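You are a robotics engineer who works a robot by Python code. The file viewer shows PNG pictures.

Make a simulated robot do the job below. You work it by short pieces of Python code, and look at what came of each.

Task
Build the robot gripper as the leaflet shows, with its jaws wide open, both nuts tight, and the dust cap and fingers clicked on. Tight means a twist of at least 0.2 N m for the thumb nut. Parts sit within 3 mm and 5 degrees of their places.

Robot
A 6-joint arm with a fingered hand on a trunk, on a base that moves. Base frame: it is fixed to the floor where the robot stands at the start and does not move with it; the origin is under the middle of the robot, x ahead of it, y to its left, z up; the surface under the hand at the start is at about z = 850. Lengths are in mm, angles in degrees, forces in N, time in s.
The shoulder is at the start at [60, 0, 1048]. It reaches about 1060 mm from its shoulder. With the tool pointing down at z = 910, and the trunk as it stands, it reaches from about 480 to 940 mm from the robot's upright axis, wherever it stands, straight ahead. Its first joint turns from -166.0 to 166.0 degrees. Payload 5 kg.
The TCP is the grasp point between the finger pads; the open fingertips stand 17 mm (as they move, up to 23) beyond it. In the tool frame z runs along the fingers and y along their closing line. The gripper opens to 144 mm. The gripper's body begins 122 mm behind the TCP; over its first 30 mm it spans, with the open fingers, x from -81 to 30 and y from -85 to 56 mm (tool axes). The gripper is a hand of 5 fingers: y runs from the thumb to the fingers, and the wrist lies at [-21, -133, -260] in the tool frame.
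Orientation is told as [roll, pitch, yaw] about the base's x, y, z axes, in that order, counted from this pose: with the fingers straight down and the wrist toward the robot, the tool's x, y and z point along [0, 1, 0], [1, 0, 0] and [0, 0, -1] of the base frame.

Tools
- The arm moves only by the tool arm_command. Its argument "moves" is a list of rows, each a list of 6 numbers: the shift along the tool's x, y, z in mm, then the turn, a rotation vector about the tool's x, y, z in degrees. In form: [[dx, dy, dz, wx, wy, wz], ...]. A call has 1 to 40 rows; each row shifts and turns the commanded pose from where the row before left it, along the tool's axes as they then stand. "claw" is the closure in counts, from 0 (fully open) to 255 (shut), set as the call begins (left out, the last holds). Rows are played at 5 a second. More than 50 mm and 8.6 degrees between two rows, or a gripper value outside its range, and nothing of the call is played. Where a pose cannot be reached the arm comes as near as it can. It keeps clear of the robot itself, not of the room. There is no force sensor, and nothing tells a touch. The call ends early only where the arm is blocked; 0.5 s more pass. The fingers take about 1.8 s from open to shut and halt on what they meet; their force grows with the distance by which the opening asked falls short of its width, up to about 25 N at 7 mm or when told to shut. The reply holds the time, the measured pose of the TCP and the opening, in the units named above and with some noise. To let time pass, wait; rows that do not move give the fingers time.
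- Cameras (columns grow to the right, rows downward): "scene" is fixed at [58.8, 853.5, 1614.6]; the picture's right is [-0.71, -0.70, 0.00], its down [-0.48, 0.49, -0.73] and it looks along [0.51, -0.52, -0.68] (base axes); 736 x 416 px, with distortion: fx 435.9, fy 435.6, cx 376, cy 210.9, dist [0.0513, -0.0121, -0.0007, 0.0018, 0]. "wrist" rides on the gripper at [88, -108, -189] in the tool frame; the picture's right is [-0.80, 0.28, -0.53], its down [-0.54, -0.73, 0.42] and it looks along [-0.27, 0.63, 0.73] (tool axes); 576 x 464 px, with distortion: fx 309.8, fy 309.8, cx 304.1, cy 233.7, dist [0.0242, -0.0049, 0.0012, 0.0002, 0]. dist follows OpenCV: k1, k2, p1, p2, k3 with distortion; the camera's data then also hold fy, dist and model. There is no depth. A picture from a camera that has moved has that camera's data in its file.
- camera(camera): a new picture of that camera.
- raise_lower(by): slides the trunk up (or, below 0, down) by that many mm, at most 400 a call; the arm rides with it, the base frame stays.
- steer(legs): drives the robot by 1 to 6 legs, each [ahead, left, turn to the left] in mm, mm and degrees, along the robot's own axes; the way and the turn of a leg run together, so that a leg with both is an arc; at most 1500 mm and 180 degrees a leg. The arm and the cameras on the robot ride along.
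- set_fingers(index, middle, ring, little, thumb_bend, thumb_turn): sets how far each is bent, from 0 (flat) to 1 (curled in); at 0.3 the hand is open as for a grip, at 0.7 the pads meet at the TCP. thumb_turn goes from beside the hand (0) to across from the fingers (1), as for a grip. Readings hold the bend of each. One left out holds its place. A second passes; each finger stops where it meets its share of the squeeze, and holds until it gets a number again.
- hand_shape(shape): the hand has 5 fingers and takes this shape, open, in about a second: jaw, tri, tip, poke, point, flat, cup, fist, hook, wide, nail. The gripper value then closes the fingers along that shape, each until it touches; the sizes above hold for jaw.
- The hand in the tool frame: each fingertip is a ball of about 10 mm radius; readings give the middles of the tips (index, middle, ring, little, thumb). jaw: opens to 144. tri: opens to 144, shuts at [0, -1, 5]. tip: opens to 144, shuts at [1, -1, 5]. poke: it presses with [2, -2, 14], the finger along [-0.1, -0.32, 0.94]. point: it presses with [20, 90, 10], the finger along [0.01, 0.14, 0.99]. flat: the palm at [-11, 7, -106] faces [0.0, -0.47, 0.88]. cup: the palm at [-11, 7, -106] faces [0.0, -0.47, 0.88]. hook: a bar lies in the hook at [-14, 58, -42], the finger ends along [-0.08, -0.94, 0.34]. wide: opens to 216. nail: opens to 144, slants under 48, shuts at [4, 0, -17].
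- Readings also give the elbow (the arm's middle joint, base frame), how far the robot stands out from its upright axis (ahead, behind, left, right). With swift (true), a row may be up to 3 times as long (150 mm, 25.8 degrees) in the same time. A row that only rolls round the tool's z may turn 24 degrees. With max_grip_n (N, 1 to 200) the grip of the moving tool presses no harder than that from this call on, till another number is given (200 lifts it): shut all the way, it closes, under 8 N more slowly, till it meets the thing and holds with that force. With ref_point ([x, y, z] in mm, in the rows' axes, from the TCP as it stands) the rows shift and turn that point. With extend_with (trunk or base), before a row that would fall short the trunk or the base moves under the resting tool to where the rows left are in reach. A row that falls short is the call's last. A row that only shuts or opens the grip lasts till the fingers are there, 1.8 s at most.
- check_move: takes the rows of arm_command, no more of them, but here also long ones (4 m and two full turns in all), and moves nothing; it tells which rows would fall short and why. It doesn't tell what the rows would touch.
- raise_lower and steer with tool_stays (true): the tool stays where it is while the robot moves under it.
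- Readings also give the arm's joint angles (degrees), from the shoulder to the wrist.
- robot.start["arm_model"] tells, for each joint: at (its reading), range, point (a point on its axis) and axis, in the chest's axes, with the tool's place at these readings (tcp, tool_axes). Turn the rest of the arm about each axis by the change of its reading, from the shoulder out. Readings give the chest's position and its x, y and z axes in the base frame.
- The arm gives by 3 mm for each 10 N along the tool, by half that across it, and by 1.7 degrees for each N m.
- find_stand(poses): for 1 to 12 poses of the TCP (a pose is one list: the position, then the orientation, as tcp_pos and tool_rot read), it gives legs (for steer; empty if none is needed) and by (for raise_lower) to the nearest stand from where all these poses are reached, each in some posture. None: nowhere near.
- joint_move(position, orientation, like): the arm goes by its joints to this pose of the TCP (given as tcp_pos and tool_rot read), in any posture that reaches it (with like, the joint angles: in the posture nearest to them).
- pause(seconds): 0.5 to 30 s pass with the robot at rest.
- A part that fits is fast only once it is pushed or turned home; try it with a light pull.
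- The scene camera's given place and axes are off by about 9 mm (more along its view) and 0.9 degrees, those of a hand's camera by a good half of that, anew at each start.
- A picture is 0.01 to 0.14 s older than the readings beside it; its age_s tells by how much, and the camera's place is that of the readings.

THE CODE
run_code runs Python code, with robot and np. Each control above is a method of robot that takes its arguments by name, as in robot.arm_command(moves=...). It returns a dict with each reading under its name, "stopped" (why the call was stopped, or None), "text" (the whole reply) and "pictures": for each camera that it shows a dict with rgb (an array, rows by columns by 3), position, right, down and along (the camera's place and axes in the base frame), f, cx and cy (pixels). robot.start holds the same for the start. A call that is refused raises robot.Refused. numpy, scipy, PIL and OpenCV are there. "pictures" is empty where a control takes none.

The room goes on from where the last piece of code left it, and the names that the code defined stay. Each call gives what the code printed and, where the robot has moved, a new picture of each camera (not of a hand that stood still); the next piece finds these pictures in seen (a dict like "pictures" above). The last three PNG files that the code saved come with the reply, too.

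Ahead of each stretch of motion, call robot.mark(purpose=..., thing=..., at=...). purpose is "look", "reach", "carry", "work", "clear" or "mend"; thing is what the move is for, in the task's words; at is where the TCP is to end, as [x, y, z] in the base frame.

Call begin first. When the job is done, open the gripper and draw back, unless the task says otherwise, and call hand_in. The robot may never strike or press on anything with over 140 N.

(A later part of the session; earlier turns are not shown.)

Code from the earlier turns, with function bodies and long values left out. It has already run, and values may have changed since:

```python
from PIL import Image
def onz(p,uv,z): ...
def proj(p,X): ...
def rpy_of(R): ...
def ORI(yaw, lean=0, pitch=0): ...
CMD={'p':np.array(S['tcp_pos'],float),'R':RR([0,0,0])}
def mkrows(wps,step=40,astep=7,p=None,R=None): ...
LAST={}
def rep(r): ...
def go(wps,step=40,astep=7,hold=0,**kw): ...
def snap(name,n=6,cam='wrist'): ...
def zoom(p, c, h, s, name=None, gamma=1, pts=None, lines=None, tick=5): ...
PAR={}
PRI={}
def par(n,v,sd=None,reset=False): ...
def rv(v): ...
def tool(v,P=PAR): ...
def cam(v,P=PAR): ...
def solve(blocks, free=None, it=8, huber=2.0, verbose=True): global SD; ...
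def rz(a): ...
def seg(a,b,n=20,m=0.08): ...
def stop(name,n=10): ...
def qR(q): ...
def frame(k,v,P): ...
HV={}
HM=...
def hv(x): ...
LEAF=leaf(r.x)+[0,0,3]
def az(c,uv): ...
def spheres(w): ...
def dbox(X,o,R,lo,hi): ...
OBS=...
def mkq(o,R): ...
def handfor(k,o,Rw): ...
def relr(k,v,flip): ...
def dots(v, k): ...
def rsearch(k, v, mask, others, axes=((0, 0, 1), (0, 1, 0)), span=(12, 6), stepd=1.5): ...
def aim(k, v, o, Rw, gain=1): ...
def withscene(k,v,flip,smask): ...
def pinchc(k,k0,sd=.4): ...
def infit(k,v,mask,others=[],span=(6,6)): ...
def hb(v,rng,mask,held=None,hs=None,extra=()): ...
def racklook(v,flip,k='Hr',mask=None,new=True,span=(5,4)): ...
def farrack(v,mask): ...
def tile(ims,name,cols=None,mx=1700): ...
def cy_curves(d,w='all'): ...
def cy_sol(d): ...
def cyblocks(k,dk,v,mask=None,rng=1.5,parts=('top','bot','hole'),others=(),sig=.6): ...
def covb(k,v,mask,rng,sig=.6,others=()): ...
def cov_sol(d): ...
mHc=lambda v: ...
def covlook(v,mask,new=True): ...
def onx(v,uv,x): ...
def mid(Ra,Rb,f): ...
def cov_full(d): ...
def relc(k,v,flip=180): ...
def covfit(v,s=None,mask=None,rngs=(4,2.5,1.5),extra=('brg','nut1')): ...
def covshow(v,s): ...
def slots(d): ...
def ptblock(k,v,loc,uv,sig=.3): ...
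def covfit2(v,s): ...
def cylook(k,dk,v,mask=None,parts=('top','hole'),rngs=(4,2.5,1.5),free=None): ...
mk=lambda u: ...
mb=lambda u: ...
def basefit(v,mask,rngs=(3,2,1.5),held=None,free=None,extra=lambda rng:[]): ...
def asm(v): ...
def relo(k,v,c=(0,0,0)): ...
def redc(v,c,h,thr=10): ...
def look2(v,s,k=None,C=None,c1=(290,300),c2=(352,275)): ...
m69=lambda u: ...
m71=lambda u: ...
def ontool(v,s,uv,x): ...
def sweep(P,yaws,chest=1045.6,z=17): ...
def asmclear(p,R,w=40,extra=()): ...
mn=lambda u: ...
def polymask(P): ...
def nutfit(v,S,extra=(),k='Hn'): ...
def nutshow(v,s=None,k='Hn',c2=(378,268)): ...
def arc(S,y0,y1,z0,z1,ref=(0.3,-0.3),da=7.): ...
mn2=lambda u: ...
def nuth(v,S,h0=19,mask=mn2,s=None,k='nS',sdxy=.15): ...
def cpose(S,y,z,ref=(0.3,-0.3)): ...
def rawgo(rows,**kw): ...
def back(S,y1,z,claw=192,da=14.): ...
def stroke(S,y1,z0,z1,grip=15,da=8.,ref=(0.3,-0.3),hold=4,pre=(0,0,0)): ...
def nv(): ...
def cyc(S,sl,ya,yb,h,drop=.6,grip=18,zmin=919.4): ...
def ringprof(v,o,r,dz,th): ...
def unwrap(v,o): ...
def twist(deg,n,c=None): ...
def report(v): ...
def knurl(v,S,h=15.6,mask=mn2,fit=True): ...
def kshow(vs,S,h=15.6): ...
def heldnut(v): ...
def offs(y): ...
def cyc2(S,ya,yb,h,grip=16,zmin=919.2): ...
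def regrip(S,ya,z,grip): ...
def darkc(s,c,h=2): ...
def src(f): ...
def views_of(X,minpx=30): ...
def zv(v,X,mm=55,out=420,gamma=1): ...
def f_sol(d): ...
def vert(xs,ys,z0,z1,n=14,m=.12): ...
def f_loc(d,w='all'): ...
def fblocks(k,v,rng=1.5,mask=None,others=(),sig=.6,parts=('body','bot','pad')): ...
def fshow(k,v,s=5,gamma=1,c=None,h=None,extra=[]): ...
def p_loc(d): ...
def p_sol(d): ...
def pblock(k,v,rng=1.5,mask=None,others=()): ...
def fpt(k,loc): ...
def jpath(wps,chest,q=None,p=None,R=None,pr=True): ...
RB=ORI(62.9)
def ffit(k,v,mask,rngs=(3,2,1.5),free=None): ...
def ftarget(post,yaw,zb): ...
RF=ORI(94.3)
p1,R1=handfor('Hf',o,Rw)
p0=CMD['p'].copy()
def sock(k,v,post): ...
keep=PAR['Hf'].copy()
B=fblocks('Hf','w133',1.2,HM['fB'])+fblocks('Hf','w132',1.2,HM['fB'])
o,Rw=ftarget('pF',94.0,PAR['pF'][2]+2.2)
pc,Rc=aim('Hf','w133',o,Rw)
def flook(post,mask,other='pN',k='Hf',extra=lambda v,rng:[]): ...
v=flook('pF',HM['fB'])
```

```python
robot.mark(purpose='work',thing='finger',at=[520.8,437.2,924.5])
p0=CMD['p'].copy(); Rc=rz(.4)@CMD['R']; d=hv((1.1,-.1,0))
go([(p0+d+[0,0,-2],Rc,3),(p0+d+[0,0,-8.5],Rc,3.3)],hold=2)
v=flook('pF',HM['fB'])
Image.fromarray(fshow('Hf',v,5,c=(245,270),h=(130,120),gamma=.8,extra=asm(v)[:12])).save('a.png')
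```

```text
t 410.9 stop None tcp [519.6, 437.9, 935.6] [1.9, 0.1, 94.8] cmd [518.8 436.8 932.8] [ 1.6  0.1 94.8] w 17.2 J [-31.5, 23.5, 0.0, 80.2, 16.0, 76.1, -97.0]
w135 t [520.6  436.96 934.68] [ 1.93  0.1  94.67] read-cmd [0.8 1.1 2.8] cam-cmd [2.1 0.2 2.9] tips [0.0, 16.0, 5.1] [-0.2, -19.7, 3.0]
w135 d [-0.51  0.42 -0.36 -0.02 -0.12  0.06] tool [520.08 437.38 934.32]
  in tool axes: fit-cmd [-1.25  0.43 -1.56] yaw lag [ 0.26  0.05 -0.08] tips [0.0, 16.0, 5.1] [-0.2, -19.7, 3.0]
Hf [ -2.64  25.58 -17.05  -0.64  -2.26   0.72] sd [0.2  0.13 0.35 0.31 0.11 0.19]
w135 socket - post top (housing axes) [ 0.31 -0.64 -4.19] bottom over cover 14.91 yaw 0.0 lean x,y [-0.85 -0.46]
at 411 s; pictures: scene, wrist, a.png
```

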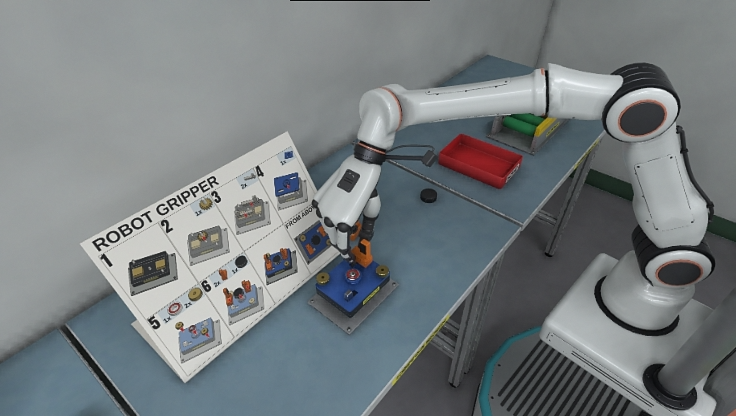

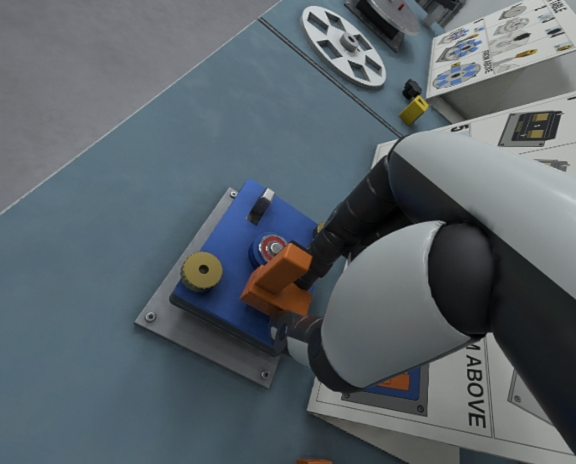

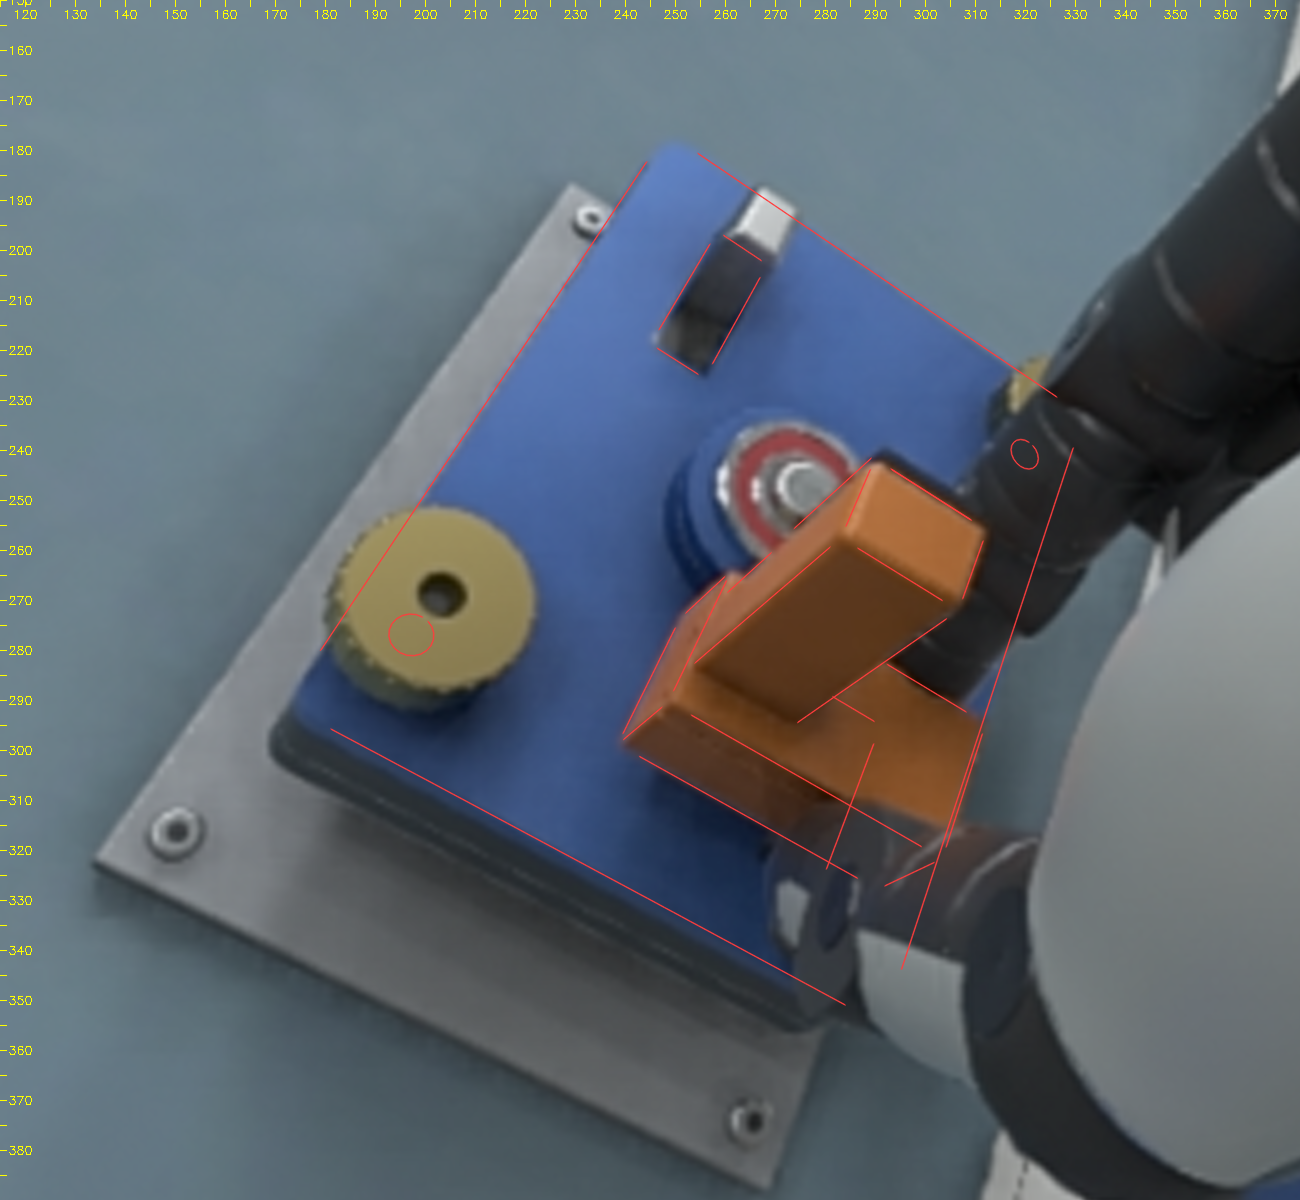

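```python
p0=CMD['p'].copy()
go([(p0+hv((0,.3,0))+[0,0,-11.5],None,3)],hold=2)
v=flook('pF',HM['fB'])
Image.fromarray(fshow('Hf',v,5,c=(245,270),h=(130,120),gamma=.8,extra=asm(v)[:12])).save('a.png')
```

```text
t 412.2 stop None tcp [520.6, 437.2, 926.6] [1.9, 0.0, 94.8] cmd [519.1 436.9 921.3] [ 1.6  0.1 94.8] w 17.2 J [-31.4, 24.0, 0.0, 81.0, 17.0, 75.0, -97.6]
w136 t [521.53 436.74 924.48] [ 1.86 -0.1  94.75] read-cmd [1.5 0.3 5.3] cam-cmd [3.3 0.2 4.2] tips [0.0, 16.0, 5.1] [1.3, -20.5, 2.5]
w136 d [-0.39  0.81  0.31  0.   -0.1   0.06] tool [521.14 437.55 924.79]
  in tool axes: fit-cmd [-1.95  0.51 -3.55] yaw lag [ 0.21 -0.19  0.  ] tips [0.0, 16.0, 5.1] [1.3, -20.5, 2.5]
Hf [ -2.33  25.92 -16.98  -0.82  -1.49  -0.26] sd [0.2  0.14 0.35 0.31 0.11 0.19]
w136 socket - post top (housing axes) [ -0.06   0.09 -14.02] bottom over cover 5.08 yaw -0.12 lean x,y [0.35 0.27]
at 412 s; pictures: scene, wrist, a.png
```

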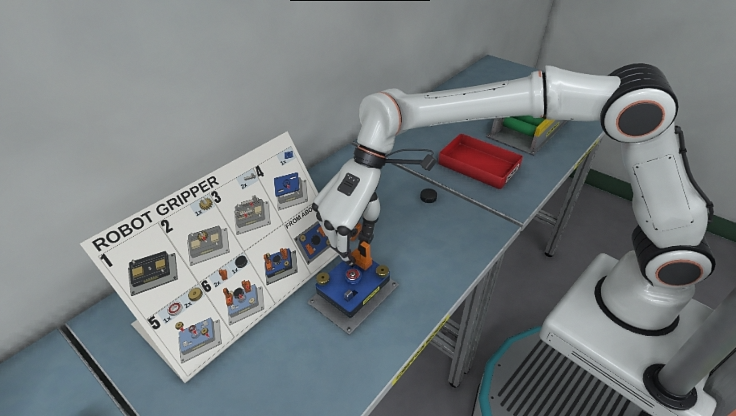

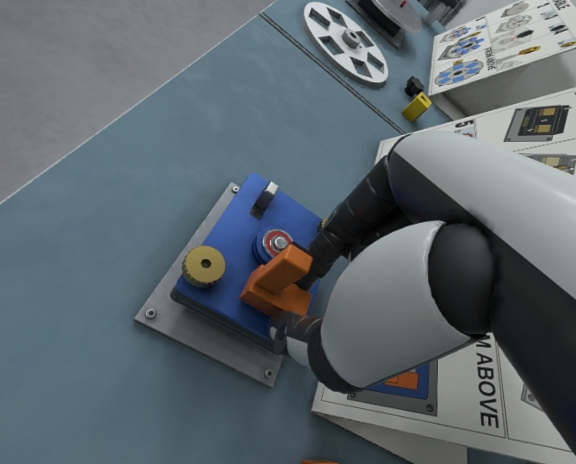

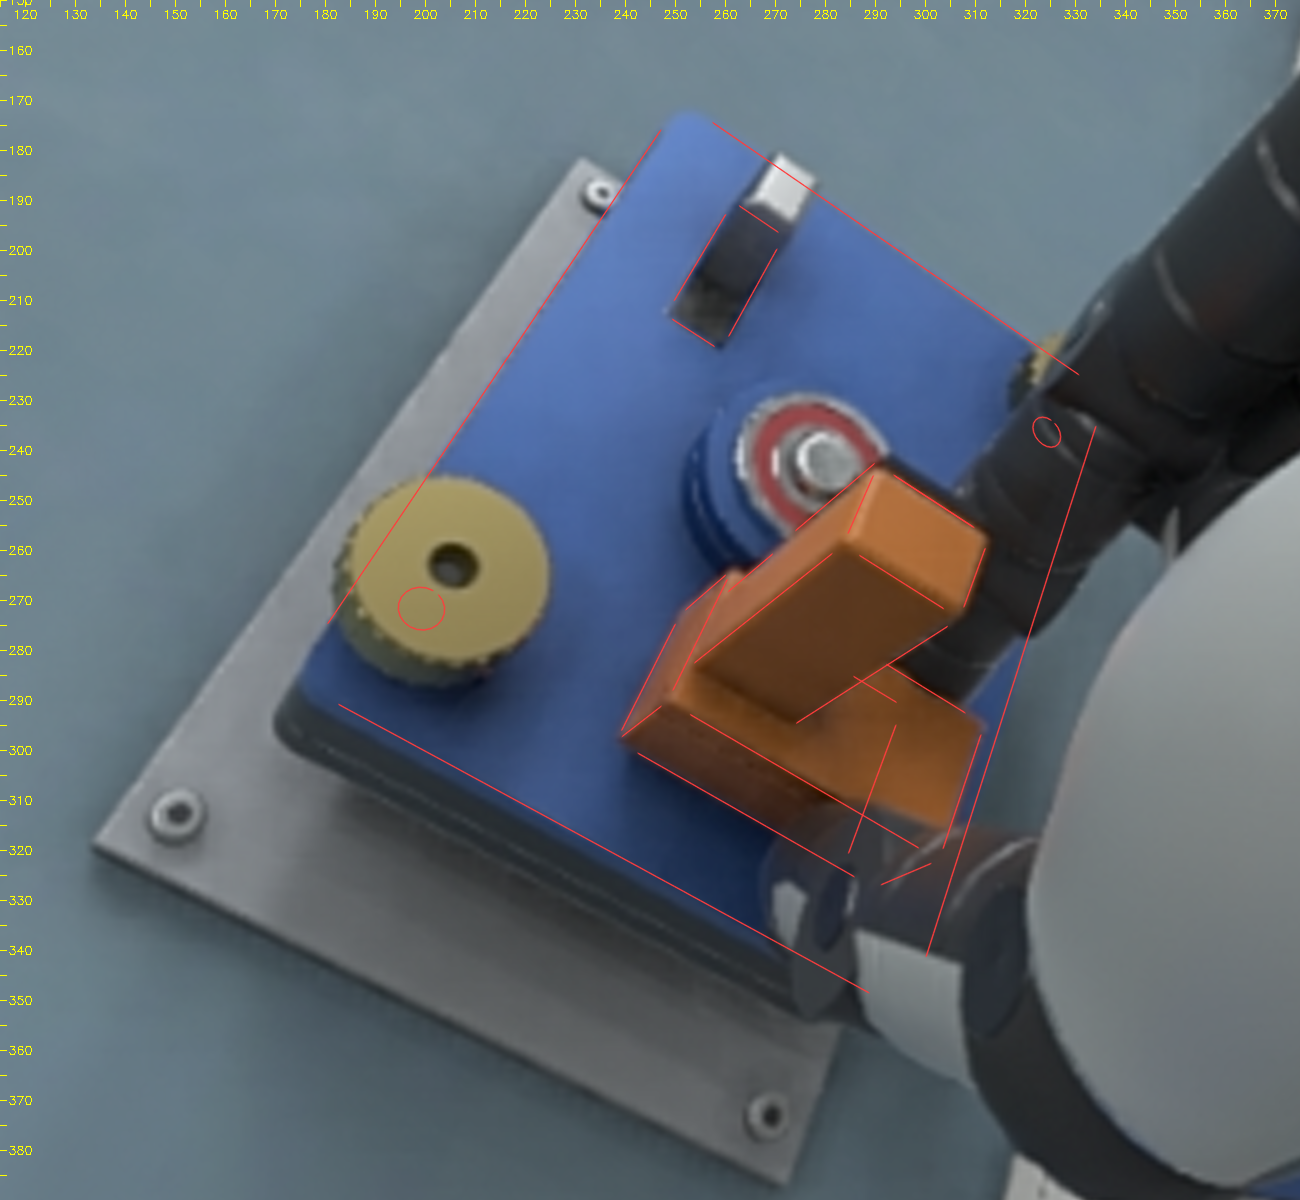

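```python
def zfit(v,post,mask,k='Hf'):
    # height of the finger with its socket held on the post
    keep=PAR[k].copy()
    def f(P):
        o,Rw=frame(k,v,P); s=o+Rw@np.array([0,-26.5,7]); return np.r_[(s-P[post][:3])[:2]/.05,np.degrees(Rw[:2,2])/.3]
    pri=PRI[k]; PRI[k]=(keep.copy(),np.array([5,5,5,5,5,5.]))
    solve(fblocks(k,v,1.5,mask)+[('c',[k],f)],free=[k],it=4,verbose=False); d=sock(k,v,post); PAR[k][:]=keep; PRI[k]=pri; return d
zfit('w136','pF',HM['fB'])
p0=CMD['p'].copy()
go([(p0+[-.3,0,-6],None,2)],hold=3)
v=flook('pF',HM['fB']); zfit(v,'pF',HM['fB'])
Image.fromarray(fshow('Hf',v,5,c=(245,270),h=(130,120),gamma=.8,extra=asm(v)[:12])).save('a.png')
```

```text
w136 socket - post top (housing axes) [ -0.03  -0.   -13.91] bottom over cover 5.2 yaw 0.0 lean x,y [0.34 0.32]
t 413.7 stop None tcp [520.7, 438.8, 924.9] [1.8, -0.2, 94.7] cmd [518.8 436.9 915.3] [ 1.6  0.1 94.8] w 17.2 J [-31.4, 23.9, 0.0, 81.4, 17.3, 74.5, -97.7]
w137 t [521.12 437.09 921.64] [ 1.71 -0.2  94.65] read-cmd [1.9 1.9 9.6] cam-cmd [ 2.6 -0.4  9.4] tips [0.0, 16.0, 5.1] [0.0, -21.2, 3.7]
w137 d [-0.32  0.65  2.58  0.02 -0.12  0.07] tool [520.8  437.74 924.23]
  in tool axes: fit-cmd [-1.79  0.74 -8.98] yaw lag [ 0.04 -0.31 -0.09] tips [0.0, 16.0, 5.1] [0.0, -21.2, 3.7]
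Hf [ -2.47  25.68 -16.71  -0.56  -1.48  -0.05] sd [0.2  0.14 0.35 0.3  0.11 0.19]
w137 socket - post top (housing axes) [ -0.29   0.06 -14.32] bottom over cover 4.78 yaw 0.06 lean x,y [0.26 0.11]
w137 socket - post top (housing axes) [ -0.04  -0.01 -13.96] bottom over cover 5.14 yaw -0.02 lean x,y [0.28 0.07]
at 414 s; pictures: scene, wrist, a.png
```

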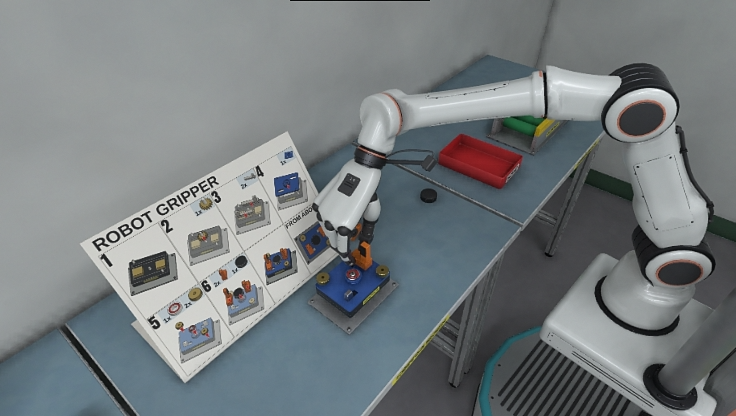

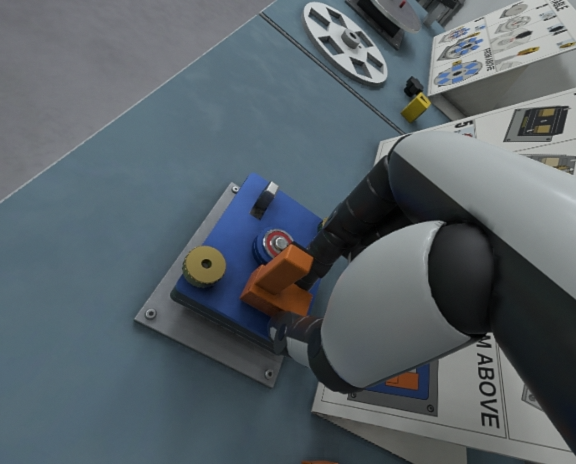

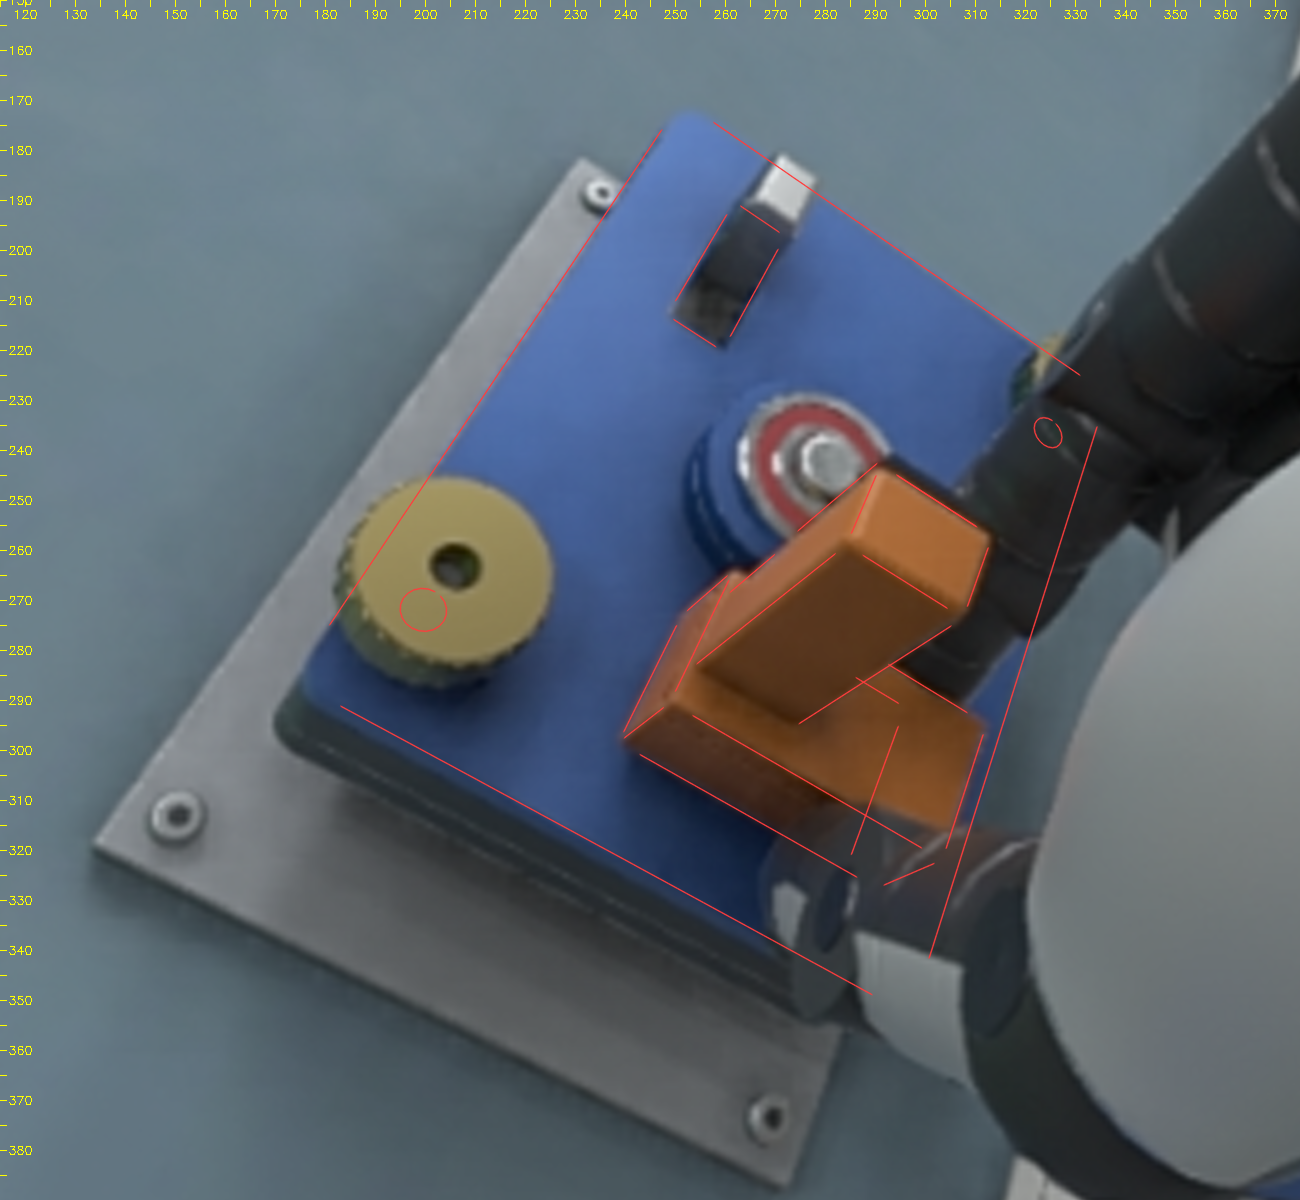

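```python
p0=CMD['p'].copy()
robot.mark(purpose='work',thing='finger',at=[520.8,437.5,926.0])
go([(np.r_[p0[0]+.8,p0[1]+.3,922.5],None,4)])
go([(np.r_[p0[0]+.8,p0[1]+.3,927.0],None,1.6)],hold=2,max_grip_n=7)
v=flook('pF',HM['fB']); zfit(v,'pF',HM['fB'])
Image.fromarray(fshow('Hf',v,5,c=(245,270),h=(130,120),gamma=.8,extra=asm(v)[:12])).save('a.png')
```

```text
t 414.4 stop None tcp [521.1, 437.9, 927.3] [2.0, 0.0, 94.6] cmd [519.6 437.2 922.5] [ 1.6  0.1 94.8] w 17.1 J [-31.4, 24.0, 0.0, 80.9, 16.9, 75.1, -97.6]
t 415.7 stop None tcp [520.7, 437.9, 929.3] [1.9, 0.1, 94.7] cmd [519.6 437.2 927. ] [ 1.6  0.1 94.8] w 17.7 J [-31.5, 23.9, 0.0, 80.6, 16.6, 75.3, -97.3]
w138 t [521.54 437.48 928.53] [ 1.88  0.02 94.78] read-cmd [1.1 0.7 2.3] cam-cmd [2.2 1.1 2.3] tips [0.9, 16.2, 6.8] [1.5, -22.1, 4.5]
w138 d [-0.16  0.94 -0.74  0.   -0.11  0.05] tool [521.37 438.42 927.79]
  in tool axes: fit-cmd [-1.82  1.1  -0.85] yaw lag [ 0.22 -0.06  0.02] tips [0.9, 16.2, 6.8] [1.5, -22.1, 4.5]
Hf [ -3.17  26.34 -18.91  -0.93  -1.62  -0.26] sd [0.2  0.13 0.35 0.3  0.11 0.19]
w138 socket - post top (housing axes) [  0.03  -0.08 -12.86] bottom over cover 6.24 yaw -0.2 lean x,y [0.23 0.15]
w138 socket - post top (housing axes) [ -0.02  -0.01 -13.08] bottom over cover 6.02 yaw -0.18 lean x,y [0.11 0.16]
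at 416 s; pictures: scene, wrist, a.png
```

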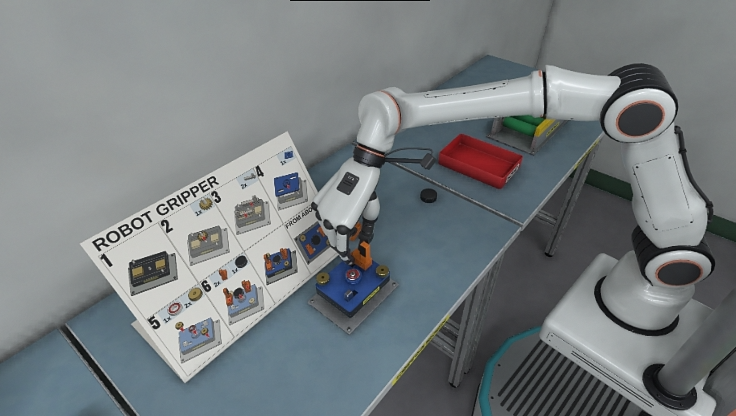

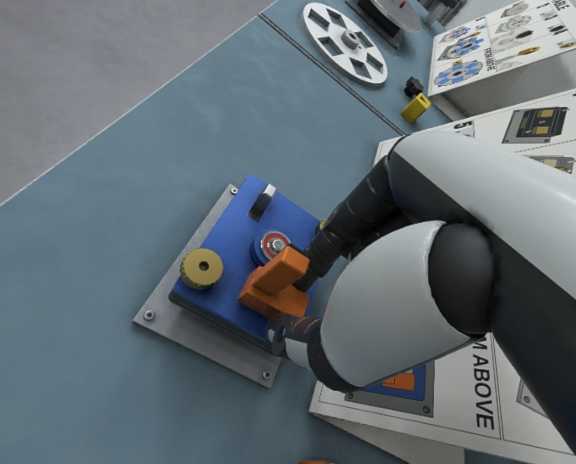

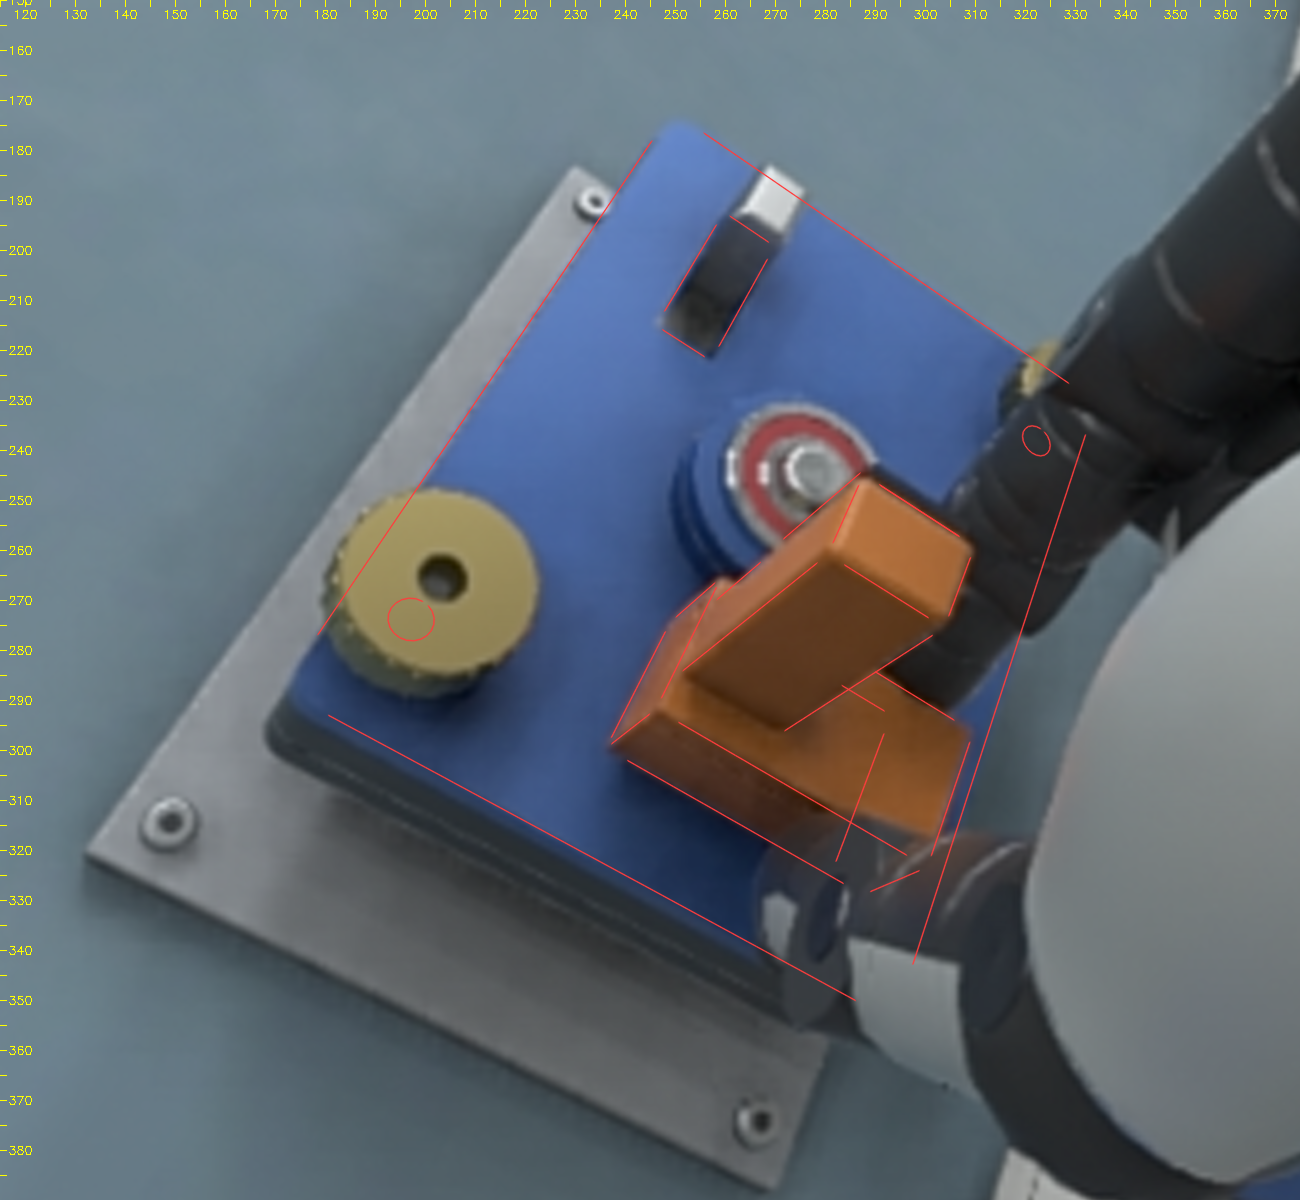

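```python
p0=CMD['p'].copy()
go([(p0+[0,0,3.5],None,1.8)],hold=2)
v=flook('pF',HM['fB']); zfit(v,'pF',HM['fB'])
Image.fromarray(fshow('Hf',v,5,c=(245,270),h=(130,120),gamma=.8,extra=asm(v)[:12])).save('a.png')
```

```text
t 416.6 stop None tcp [520.1, 438.4, 931.9] [1.9, 0.0, 94.7] cmd [519.6 437.2 930.5] [ 1.6  0.1 94.8] w 17.7 J [-31.5, 23.9, 0.0, 80.3, 16.4, 75.7, -97.2]
w139 t [521.61 437.44 931.21] [ 1.83 -0.03 94.64] read-cmd [0.5 1.2 1.4] cam-cmd [3.1 0.5 0.7] tips [0.9, 16.2, 6.8] [1.5, -22.1, 4.5]
w139 d [ 0.14  0.93 -0.68 -0.   -0.11  0.08] tool [521.74 438.37 930.53]
  in tool axes: fit-cmd [-2.21  1.03 -0.09] yaw lag [ 0.18 -0.11 -0.09] tips [0.9, 16.2, 6.8] [1.5, -22.1, 4.5]
Hf [ -3.58  26.95 -20.81  -1.53  -1.77  -0.44] sd [0.2  0.13 0.37 0.31 0.11 0.19]
w139 socket - post top (housing axes) [  0.77  -0.37 -11.95] bottom over cover 7.15 yaw -0.91 lean x,y [ 0.45 -0.04]
w139 socket - post top (housing axes) [  0.01  -0.   -13.63] bottom over cover 5.47 yaw -0.71 lean x,y [0.01 0.15]
at 417 s; pictures: scene, wrist, a.png
```

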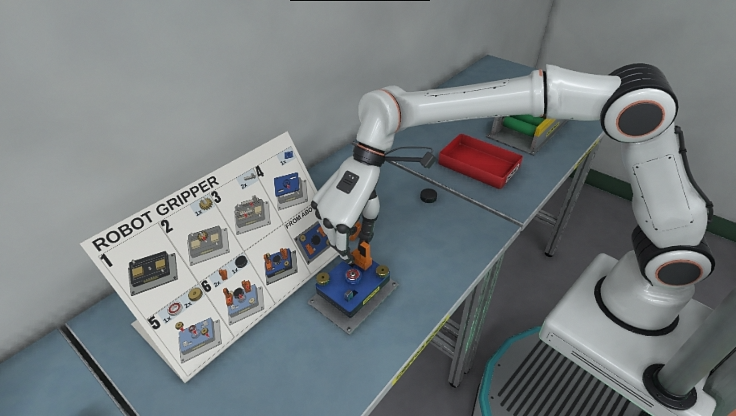

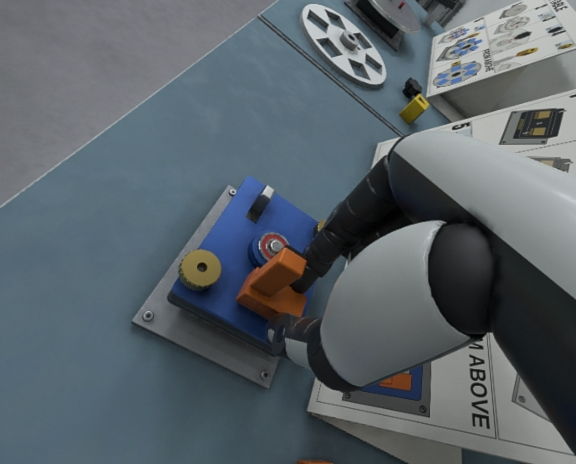

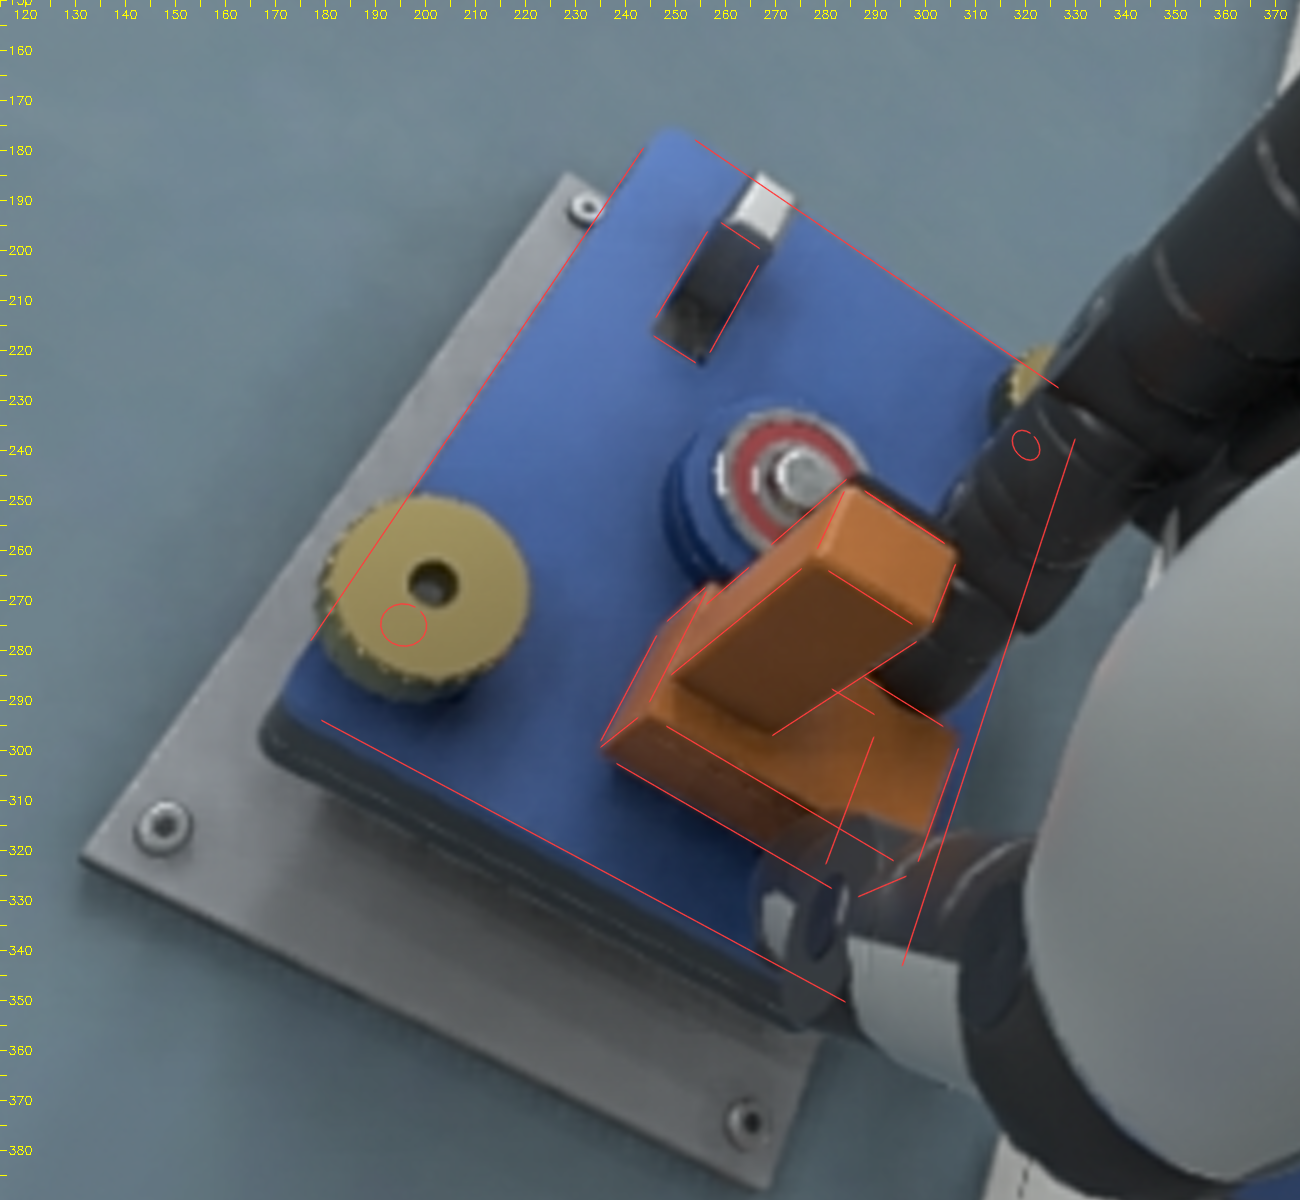

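```python
o,Rw=ftarget('pF',93.8,903.4+5.2); par('FB',np.r_[o,93.8],[1,1,1,1],reset=True)
def tspheres(w):
    h=w/2
    return np.array([(12,h+10,5,10.5),(14,h*.6+30,-20,12),(16,42+w/5,-45,13),(19,45,-90,16),(-12.5,h+10,5,10.5),(-12,h*.6+30,-20,12),(-10,42+w/5,-45,13),(0,-h-10,4,13),(0,-h*.8-30,-25,15),(3,-55-w/8,-90,31),(-42,40,-50,14),(-64,35,-58,14),(-38,-5,-72,12),(-38,14,-60,12),(-55,-8,-80,12),(-18,44,-105,16),(-42,42,-108,16),(-66,38,-110,16),(-11,0,-135,45),(-25,-45,-165,48),(-21,-90,-205,52),(-21,-133,-260,68),(88,-108,-189,35)],float)
def fobs(k): return [(PAR[k][:3],qR(PAR[k]),(-11,-35.5,0),(11,8.5,19)),(PAR[k][:3],qR(PAR[k]),(-5.7,-8,19),(8.3,8,63.8))]
def tclear(wps,w0,w1,p=None,R=None,obs=None,sph=tspheres,step=40,astep=7):
    rows,_,_=mkrows(wps,step,astep,p=p,R=R); p=CMD['p'].copy() if p is None else np.array(p,float); R=CMD['R'].copy() if R is None else R; best={}; t=0
    for i,r in enumerate(rows):
        for j in range(4):
            p=p+R@np.array(r[:3])/4 if j==0 else p+dp
            if j==0: dp=R@np.array(r[:3])/4
            R=R@rv(np.array(r[3:])/4); t+=.05; w=w0+np.sign(w1-w0)*min(abs(w1-w0),70*max(0,t-.1))
            Sx=sph(w); X=Sx[:,:3]@R.T+p
            for k,o_ in obs.items():
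                d=dbox(X,*o_)-Sx[:,3]
                if k not in best or d.min()<best[k][0]: best[k]=(round(float(d.min()),1),int(d.argmin()),i)
    print(len(rows),'rows',best)
RA=ORI(21.5,9); PA=fpt('fA',(0,-17,12.8))-RA@np.array([0,-1,5.2]); print(PA)
O={'leaf':OBS['leaf'],'Bb':fobs('FB')[0],'Bu':fobs('FB')[1],'Ab':fobs('fA')[0],'Au':fobs('fA')[1]}
p0=CMD['p'].copy(); V1=np.array([570,405,1000.]); R1=ORI(72,3)
W1=[(p0+[3,0,14],None,14),(p0+[18,-2,52],ORI(92,2),40),(V1,R1,30)]
tclear(W1,22,32,obs=O,sph=spheres)
tclear([(V1+[0,0,.1],R1)],144,144,p=V1,R=R1,obs=O)
W2=[(np.array([592,350,985.]),ORI(44,6),20),(PA+RA@[0,0,-80],RA,20),(PA+RA@[0,0,-28],RA,20)]
tclear(W2,144,42,p=V1,R=R1,obs=O)
tclear([(PA,RA,10)],42,42,p=W2[-1][0],R=RA,obs=O)
# placing pose
RN=ORI(94.1,9); o,Rw=ftarget('pN',-85.9,903.4+5); PN=o+Rw@np.array([0,-17,12.8])-RN@np.array([0,-1,5.2]); print(PN)
O2={'leaf':OBS['leaf'],'Bb':fobs('FB')[0],'Bu':fobs('FB')[1]}
tclear([(PN,RN,10)],22,34,p=PN+[0,0,60],R=RN,obs=O2)
U=np.array([fpt('FB',(x,y,63.8)) for x in(-5.7,8.3) for y in(-8,8)]); Ut=(U-PN)@RN; print(Ut.round(1))
snap('s139',8,'scene'); ims=[]
for s_,w_ in [('s139','w139'),('s129','w129'),('s133','w133')]:
    t,Rt=tool(w_); X=Ut@Rt.T+t; c=cam(s_); ims.append(zoom(c,proj(c,(t+Rt@[0,-40,-70])[None]).ravel(),55,5,pts=proj(c,X)))
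t,Rt=tool('w139'); c=cam('w139'); ims.append(zoom(c,(330,340),110,2,pts=proj(c,Ut@Rt.T+t),tick=20))
tile(ims,'a.png',2)
```

```text
[623.40324065 352.6645635  869.26575381]
7 rows {'leaf': (39.1, 8, 6), 'Bb': (-5.4, 3, 0), 'Bu': (8.8, 3, 0), 'Ab': (100.3, 3, 0), 'Au': (92.7, 3, 6)}
1 rows {'leaf': (37.3, 11, 0), 'Bb': (85.4, 0, 0), 'Bu': (85.3, 0, 0), 'Ab': (131.3, 7, 0), 'Au': (97.1, 7, 0)}
12 rows {'leaf': (13.2, 2, 11), 'Bb': (84.8, 0, 1), 'Bu': (86.4, 0, 0), 'Ab': (16.6, 7, 11), 'Au': (8.7, 7, 10)}
3 rows {'leaf': (8.9, 3, 2), 'Bb': (85.0, 9, 2), 'Bu': (80.0, 22, 2), 'Ab': (6.0, 7, 2), 'Au': (9.2, 7, 0)}
[472.64922491 515.1359195  926.33597937]
6 rows {'leaf': (77.2, 11, 5), 'Bb': (22.3, 8, 5), 'Bu': (15.1, 9, 5)}
[[-16.8 -89.2 -49.3]
 [ -1.  -89.1 -46.8]
 [-16.9 -75.2 -49.3]
 [ -1.1 -75.1 -46.8]]
at 417 s; pictures: a.png
```

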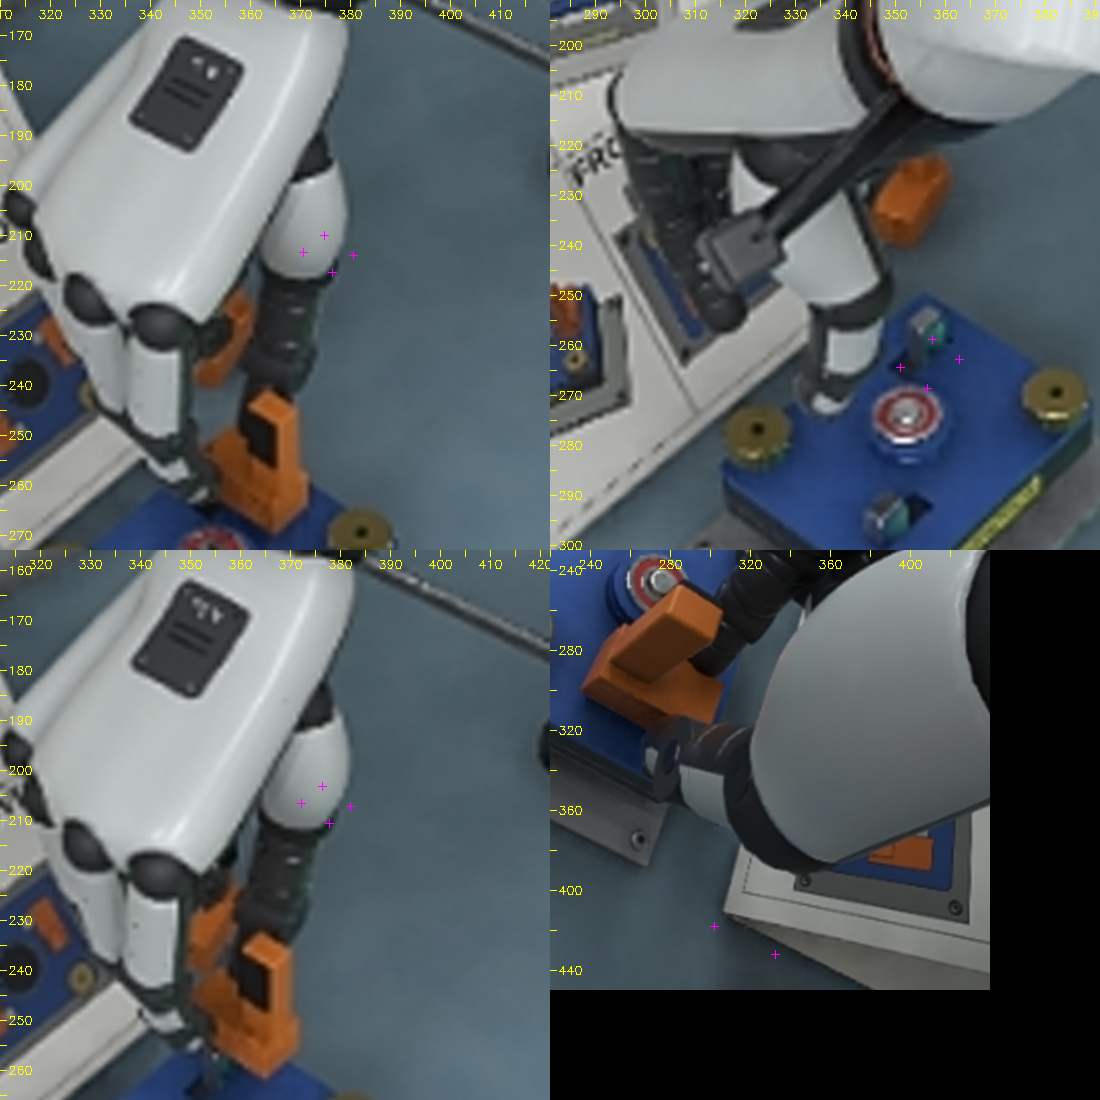

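```python
RA=ORI(21.5,10,-2.5); PA=fpt('fA',(0,-16.5,10.4))-RA@np.array([-12.3,0,5.7])+qR(PAR['fA'])@np.array([0,12.1,0]); 
mb_=PA+RA@np.array([-12.3,21,5.7]); PA[2]+=851.4+10.5-mb_[2]
for nm,b in (('idx',(12.3,21,5.3)),('mid',(-12.3,21,5.7)),('th',(0,-22,2.8))): print(nm,(qR(PAR['fA']).T@(PA+RA@np.array(b)-PAR['fA'][:3])).round(1))
W2=[(np.array([592,348,985.]),ORI(44,6),20),(PA+RA@[0,0,-80],RA,20),(PA+RA@[0,0,-30],RA,20)]
tclear(W2+[(PA,RA,10)],144,42,p=V1,R=R1,obs=O)
robot.mark(purpose='clear',thing='finger',at=[float(x) for x in V1])
p0=CMD['p'].copy()
go([],hold=1,claw=196,max_grip_n=25)
go([(p0+[3,0,14],None,14),(p0+[18,-2,52],ORI(92,2),40),(V1,R1,30)])
robot.mark(purpose='reach',thing='finger',at=[float(x) for x in PA.round(1)])
r=robot.hand_shape(shape='tri'); rep(r)
v=nv(); stop(v); snap('s'+v[1:],6,'scene')
```

```text
idx [-20.8 -28.6  15.2]
mid [-21.   -4.4  10.6]
th [ 22.2 -16.   13.7]
15 rows {'leaf': (12.7, 3, 14), 'Bb': (84.7, 0, 1), 'Bu': (80.2, 22, 14), 'Ab': (7.1, 7, 14), 'Au': (11.1, 7, 13)}
t 418.1 stop None tcp [520.2, 439.0, 934.5] [1.9, 0.1, 94.7] cmd [519.6 437.2 930.5] [ 1.6  0.1 94.8] w 32.9 J [-31.5, 24.0, 0.0, 79.8, 16.1, 76.1, -97.0]
t 419.9 stop None tcp [572.0, 405.5, 1004.7] [3.7, 0.4, 71.7] cmd [ 570.  405. 1000.] [ 3.  0. 72.] w 33.3 J [-27.7, 20.2, 0.0, 75.4, 10.7, 72.9, -72.5]
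t 420.8 stop None tcp [571.6, 406.0, 1004.5] [3.3, 0.3, 71.9] cmd [ 570.  405. 1000.] [ 3.  0. 72.] w 136.8 J [-27.9, 20.1, 0.0, 75.5, 10.6, 72.7, -72.6]
w140 t [ 572.59  404.75 1002.82] [ 3.24  0.31 72.05] read-cmd [1.6 1.  4.5] cam-cmd [ 3.8 -0.8  3.9] tips [12.3, 80.2, 5.0] [0.0, -80.9, 2.7]
at 421 s; pictures: scene, wrist
```

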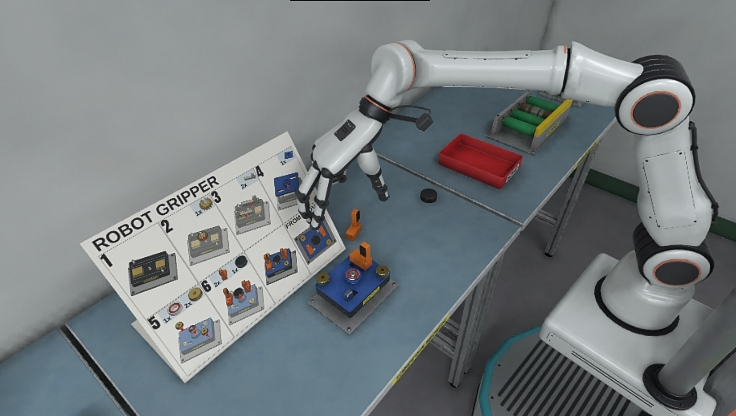

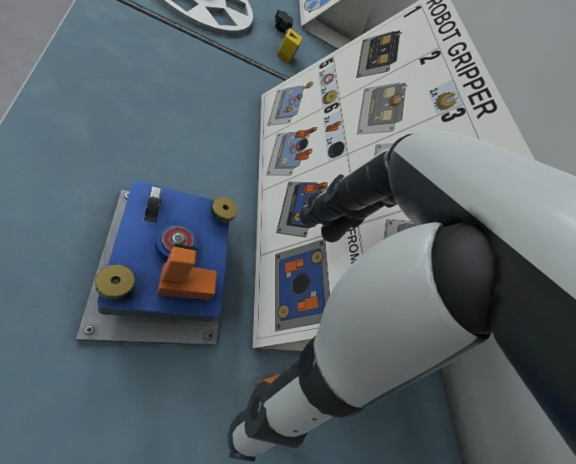

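```python
m140=lambda u:u[0]<240 and u[1]<360
basefit('w140',m140,held=('FB',f_sol(PAR['fd'])))
par('FB',PAR['FB'].copy(),[2,2,2,2],reset=True)
for rng in (2.5,1.5):
    B=fblocks('FB','w140',rng,m140)+fblocks('FB','s140',min(rng,1.5))+pblock('pN','w140',rng,m140); solve(B,free=['FB','pN'],it=4,verbose=False)
print('FB',relo('FB','w140'),PAR['FB'].round(2),'pN',relo('pN','w140')); sock('FB','w140','pF')
print('leaf corner',onz(cam('w140'),np.array([[253,347.5]]),855), LEAF[2])
im0=fshow('FB','w140',8,gamma=.8)
go([(np.array([592,348,982.]),ORI(44,6),20),(PA+RA@[0,0,-80]-[1,0,3],RA,20),(PA+RA@[0,0,-32]-[1,0,3],RA,20)],claw=186,hold=1)
v=nv(); stop(v); snap('s'+v[1:],6,'scene'); print(LAST['r']['fingertips'])
E=seg(LEAF[2],LEAF[1],30,0)
tile([im0,fshow('fA',v,3,c=(300,240),h=(150,150),gamma=.8,extra=[E])],'a.png')
```

```text
w140 d [ 0.22  1.36  1.03 -0.15 -0.15  0.1 ] tool [ 572.81  406.11 1003.85]
FB (array([39.99,  0.16, 10.08]), 'lean', array([0., 0.])) [494.86 433.35 909.46  94.86] pN (array([-42.53, -26.16,  23.31]), 'lean', array([0., 0.]))
w140 socket - post top (housing axes) [ -0.78  -0.02 -13.04] bottom over cover 6.06 yaw 0.76 lean x,y [0. 0.]
leaf corner [598.41201684 399.58142737 855.        ] [596.6656012  396.73105095 855.        ]
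t 423.8 stop None tcp [623.6, 346.2, 900.9] [10.1, -2.3, 21.8] cmd [622.2 345.9 897.2] [10.  -2.5 21.5] w 38.5 J [-26.9, 13.2, 0.0, 101.2, 3.4, 30.0, -7.5]
w141 t [624.29 344.98 899.37] [ 9.98 -2.3  21.78] read-cmd [1.4 0.3 3.7] cam-cmd [ 2.6 -2.1  2.8] tips [12.3, 29.2, 6.4] [-0.2, -29.6, 3.8]
[[12.3, 29.2, 6.4], [-12.2, 30.1, 5.5], [-35.3, -9.9, -77.8], [-51.5, -11.2, -87.3], [-0.2, -29.6, 3.8]]
at 424 s; pictures: scene, wrist, a.png
```

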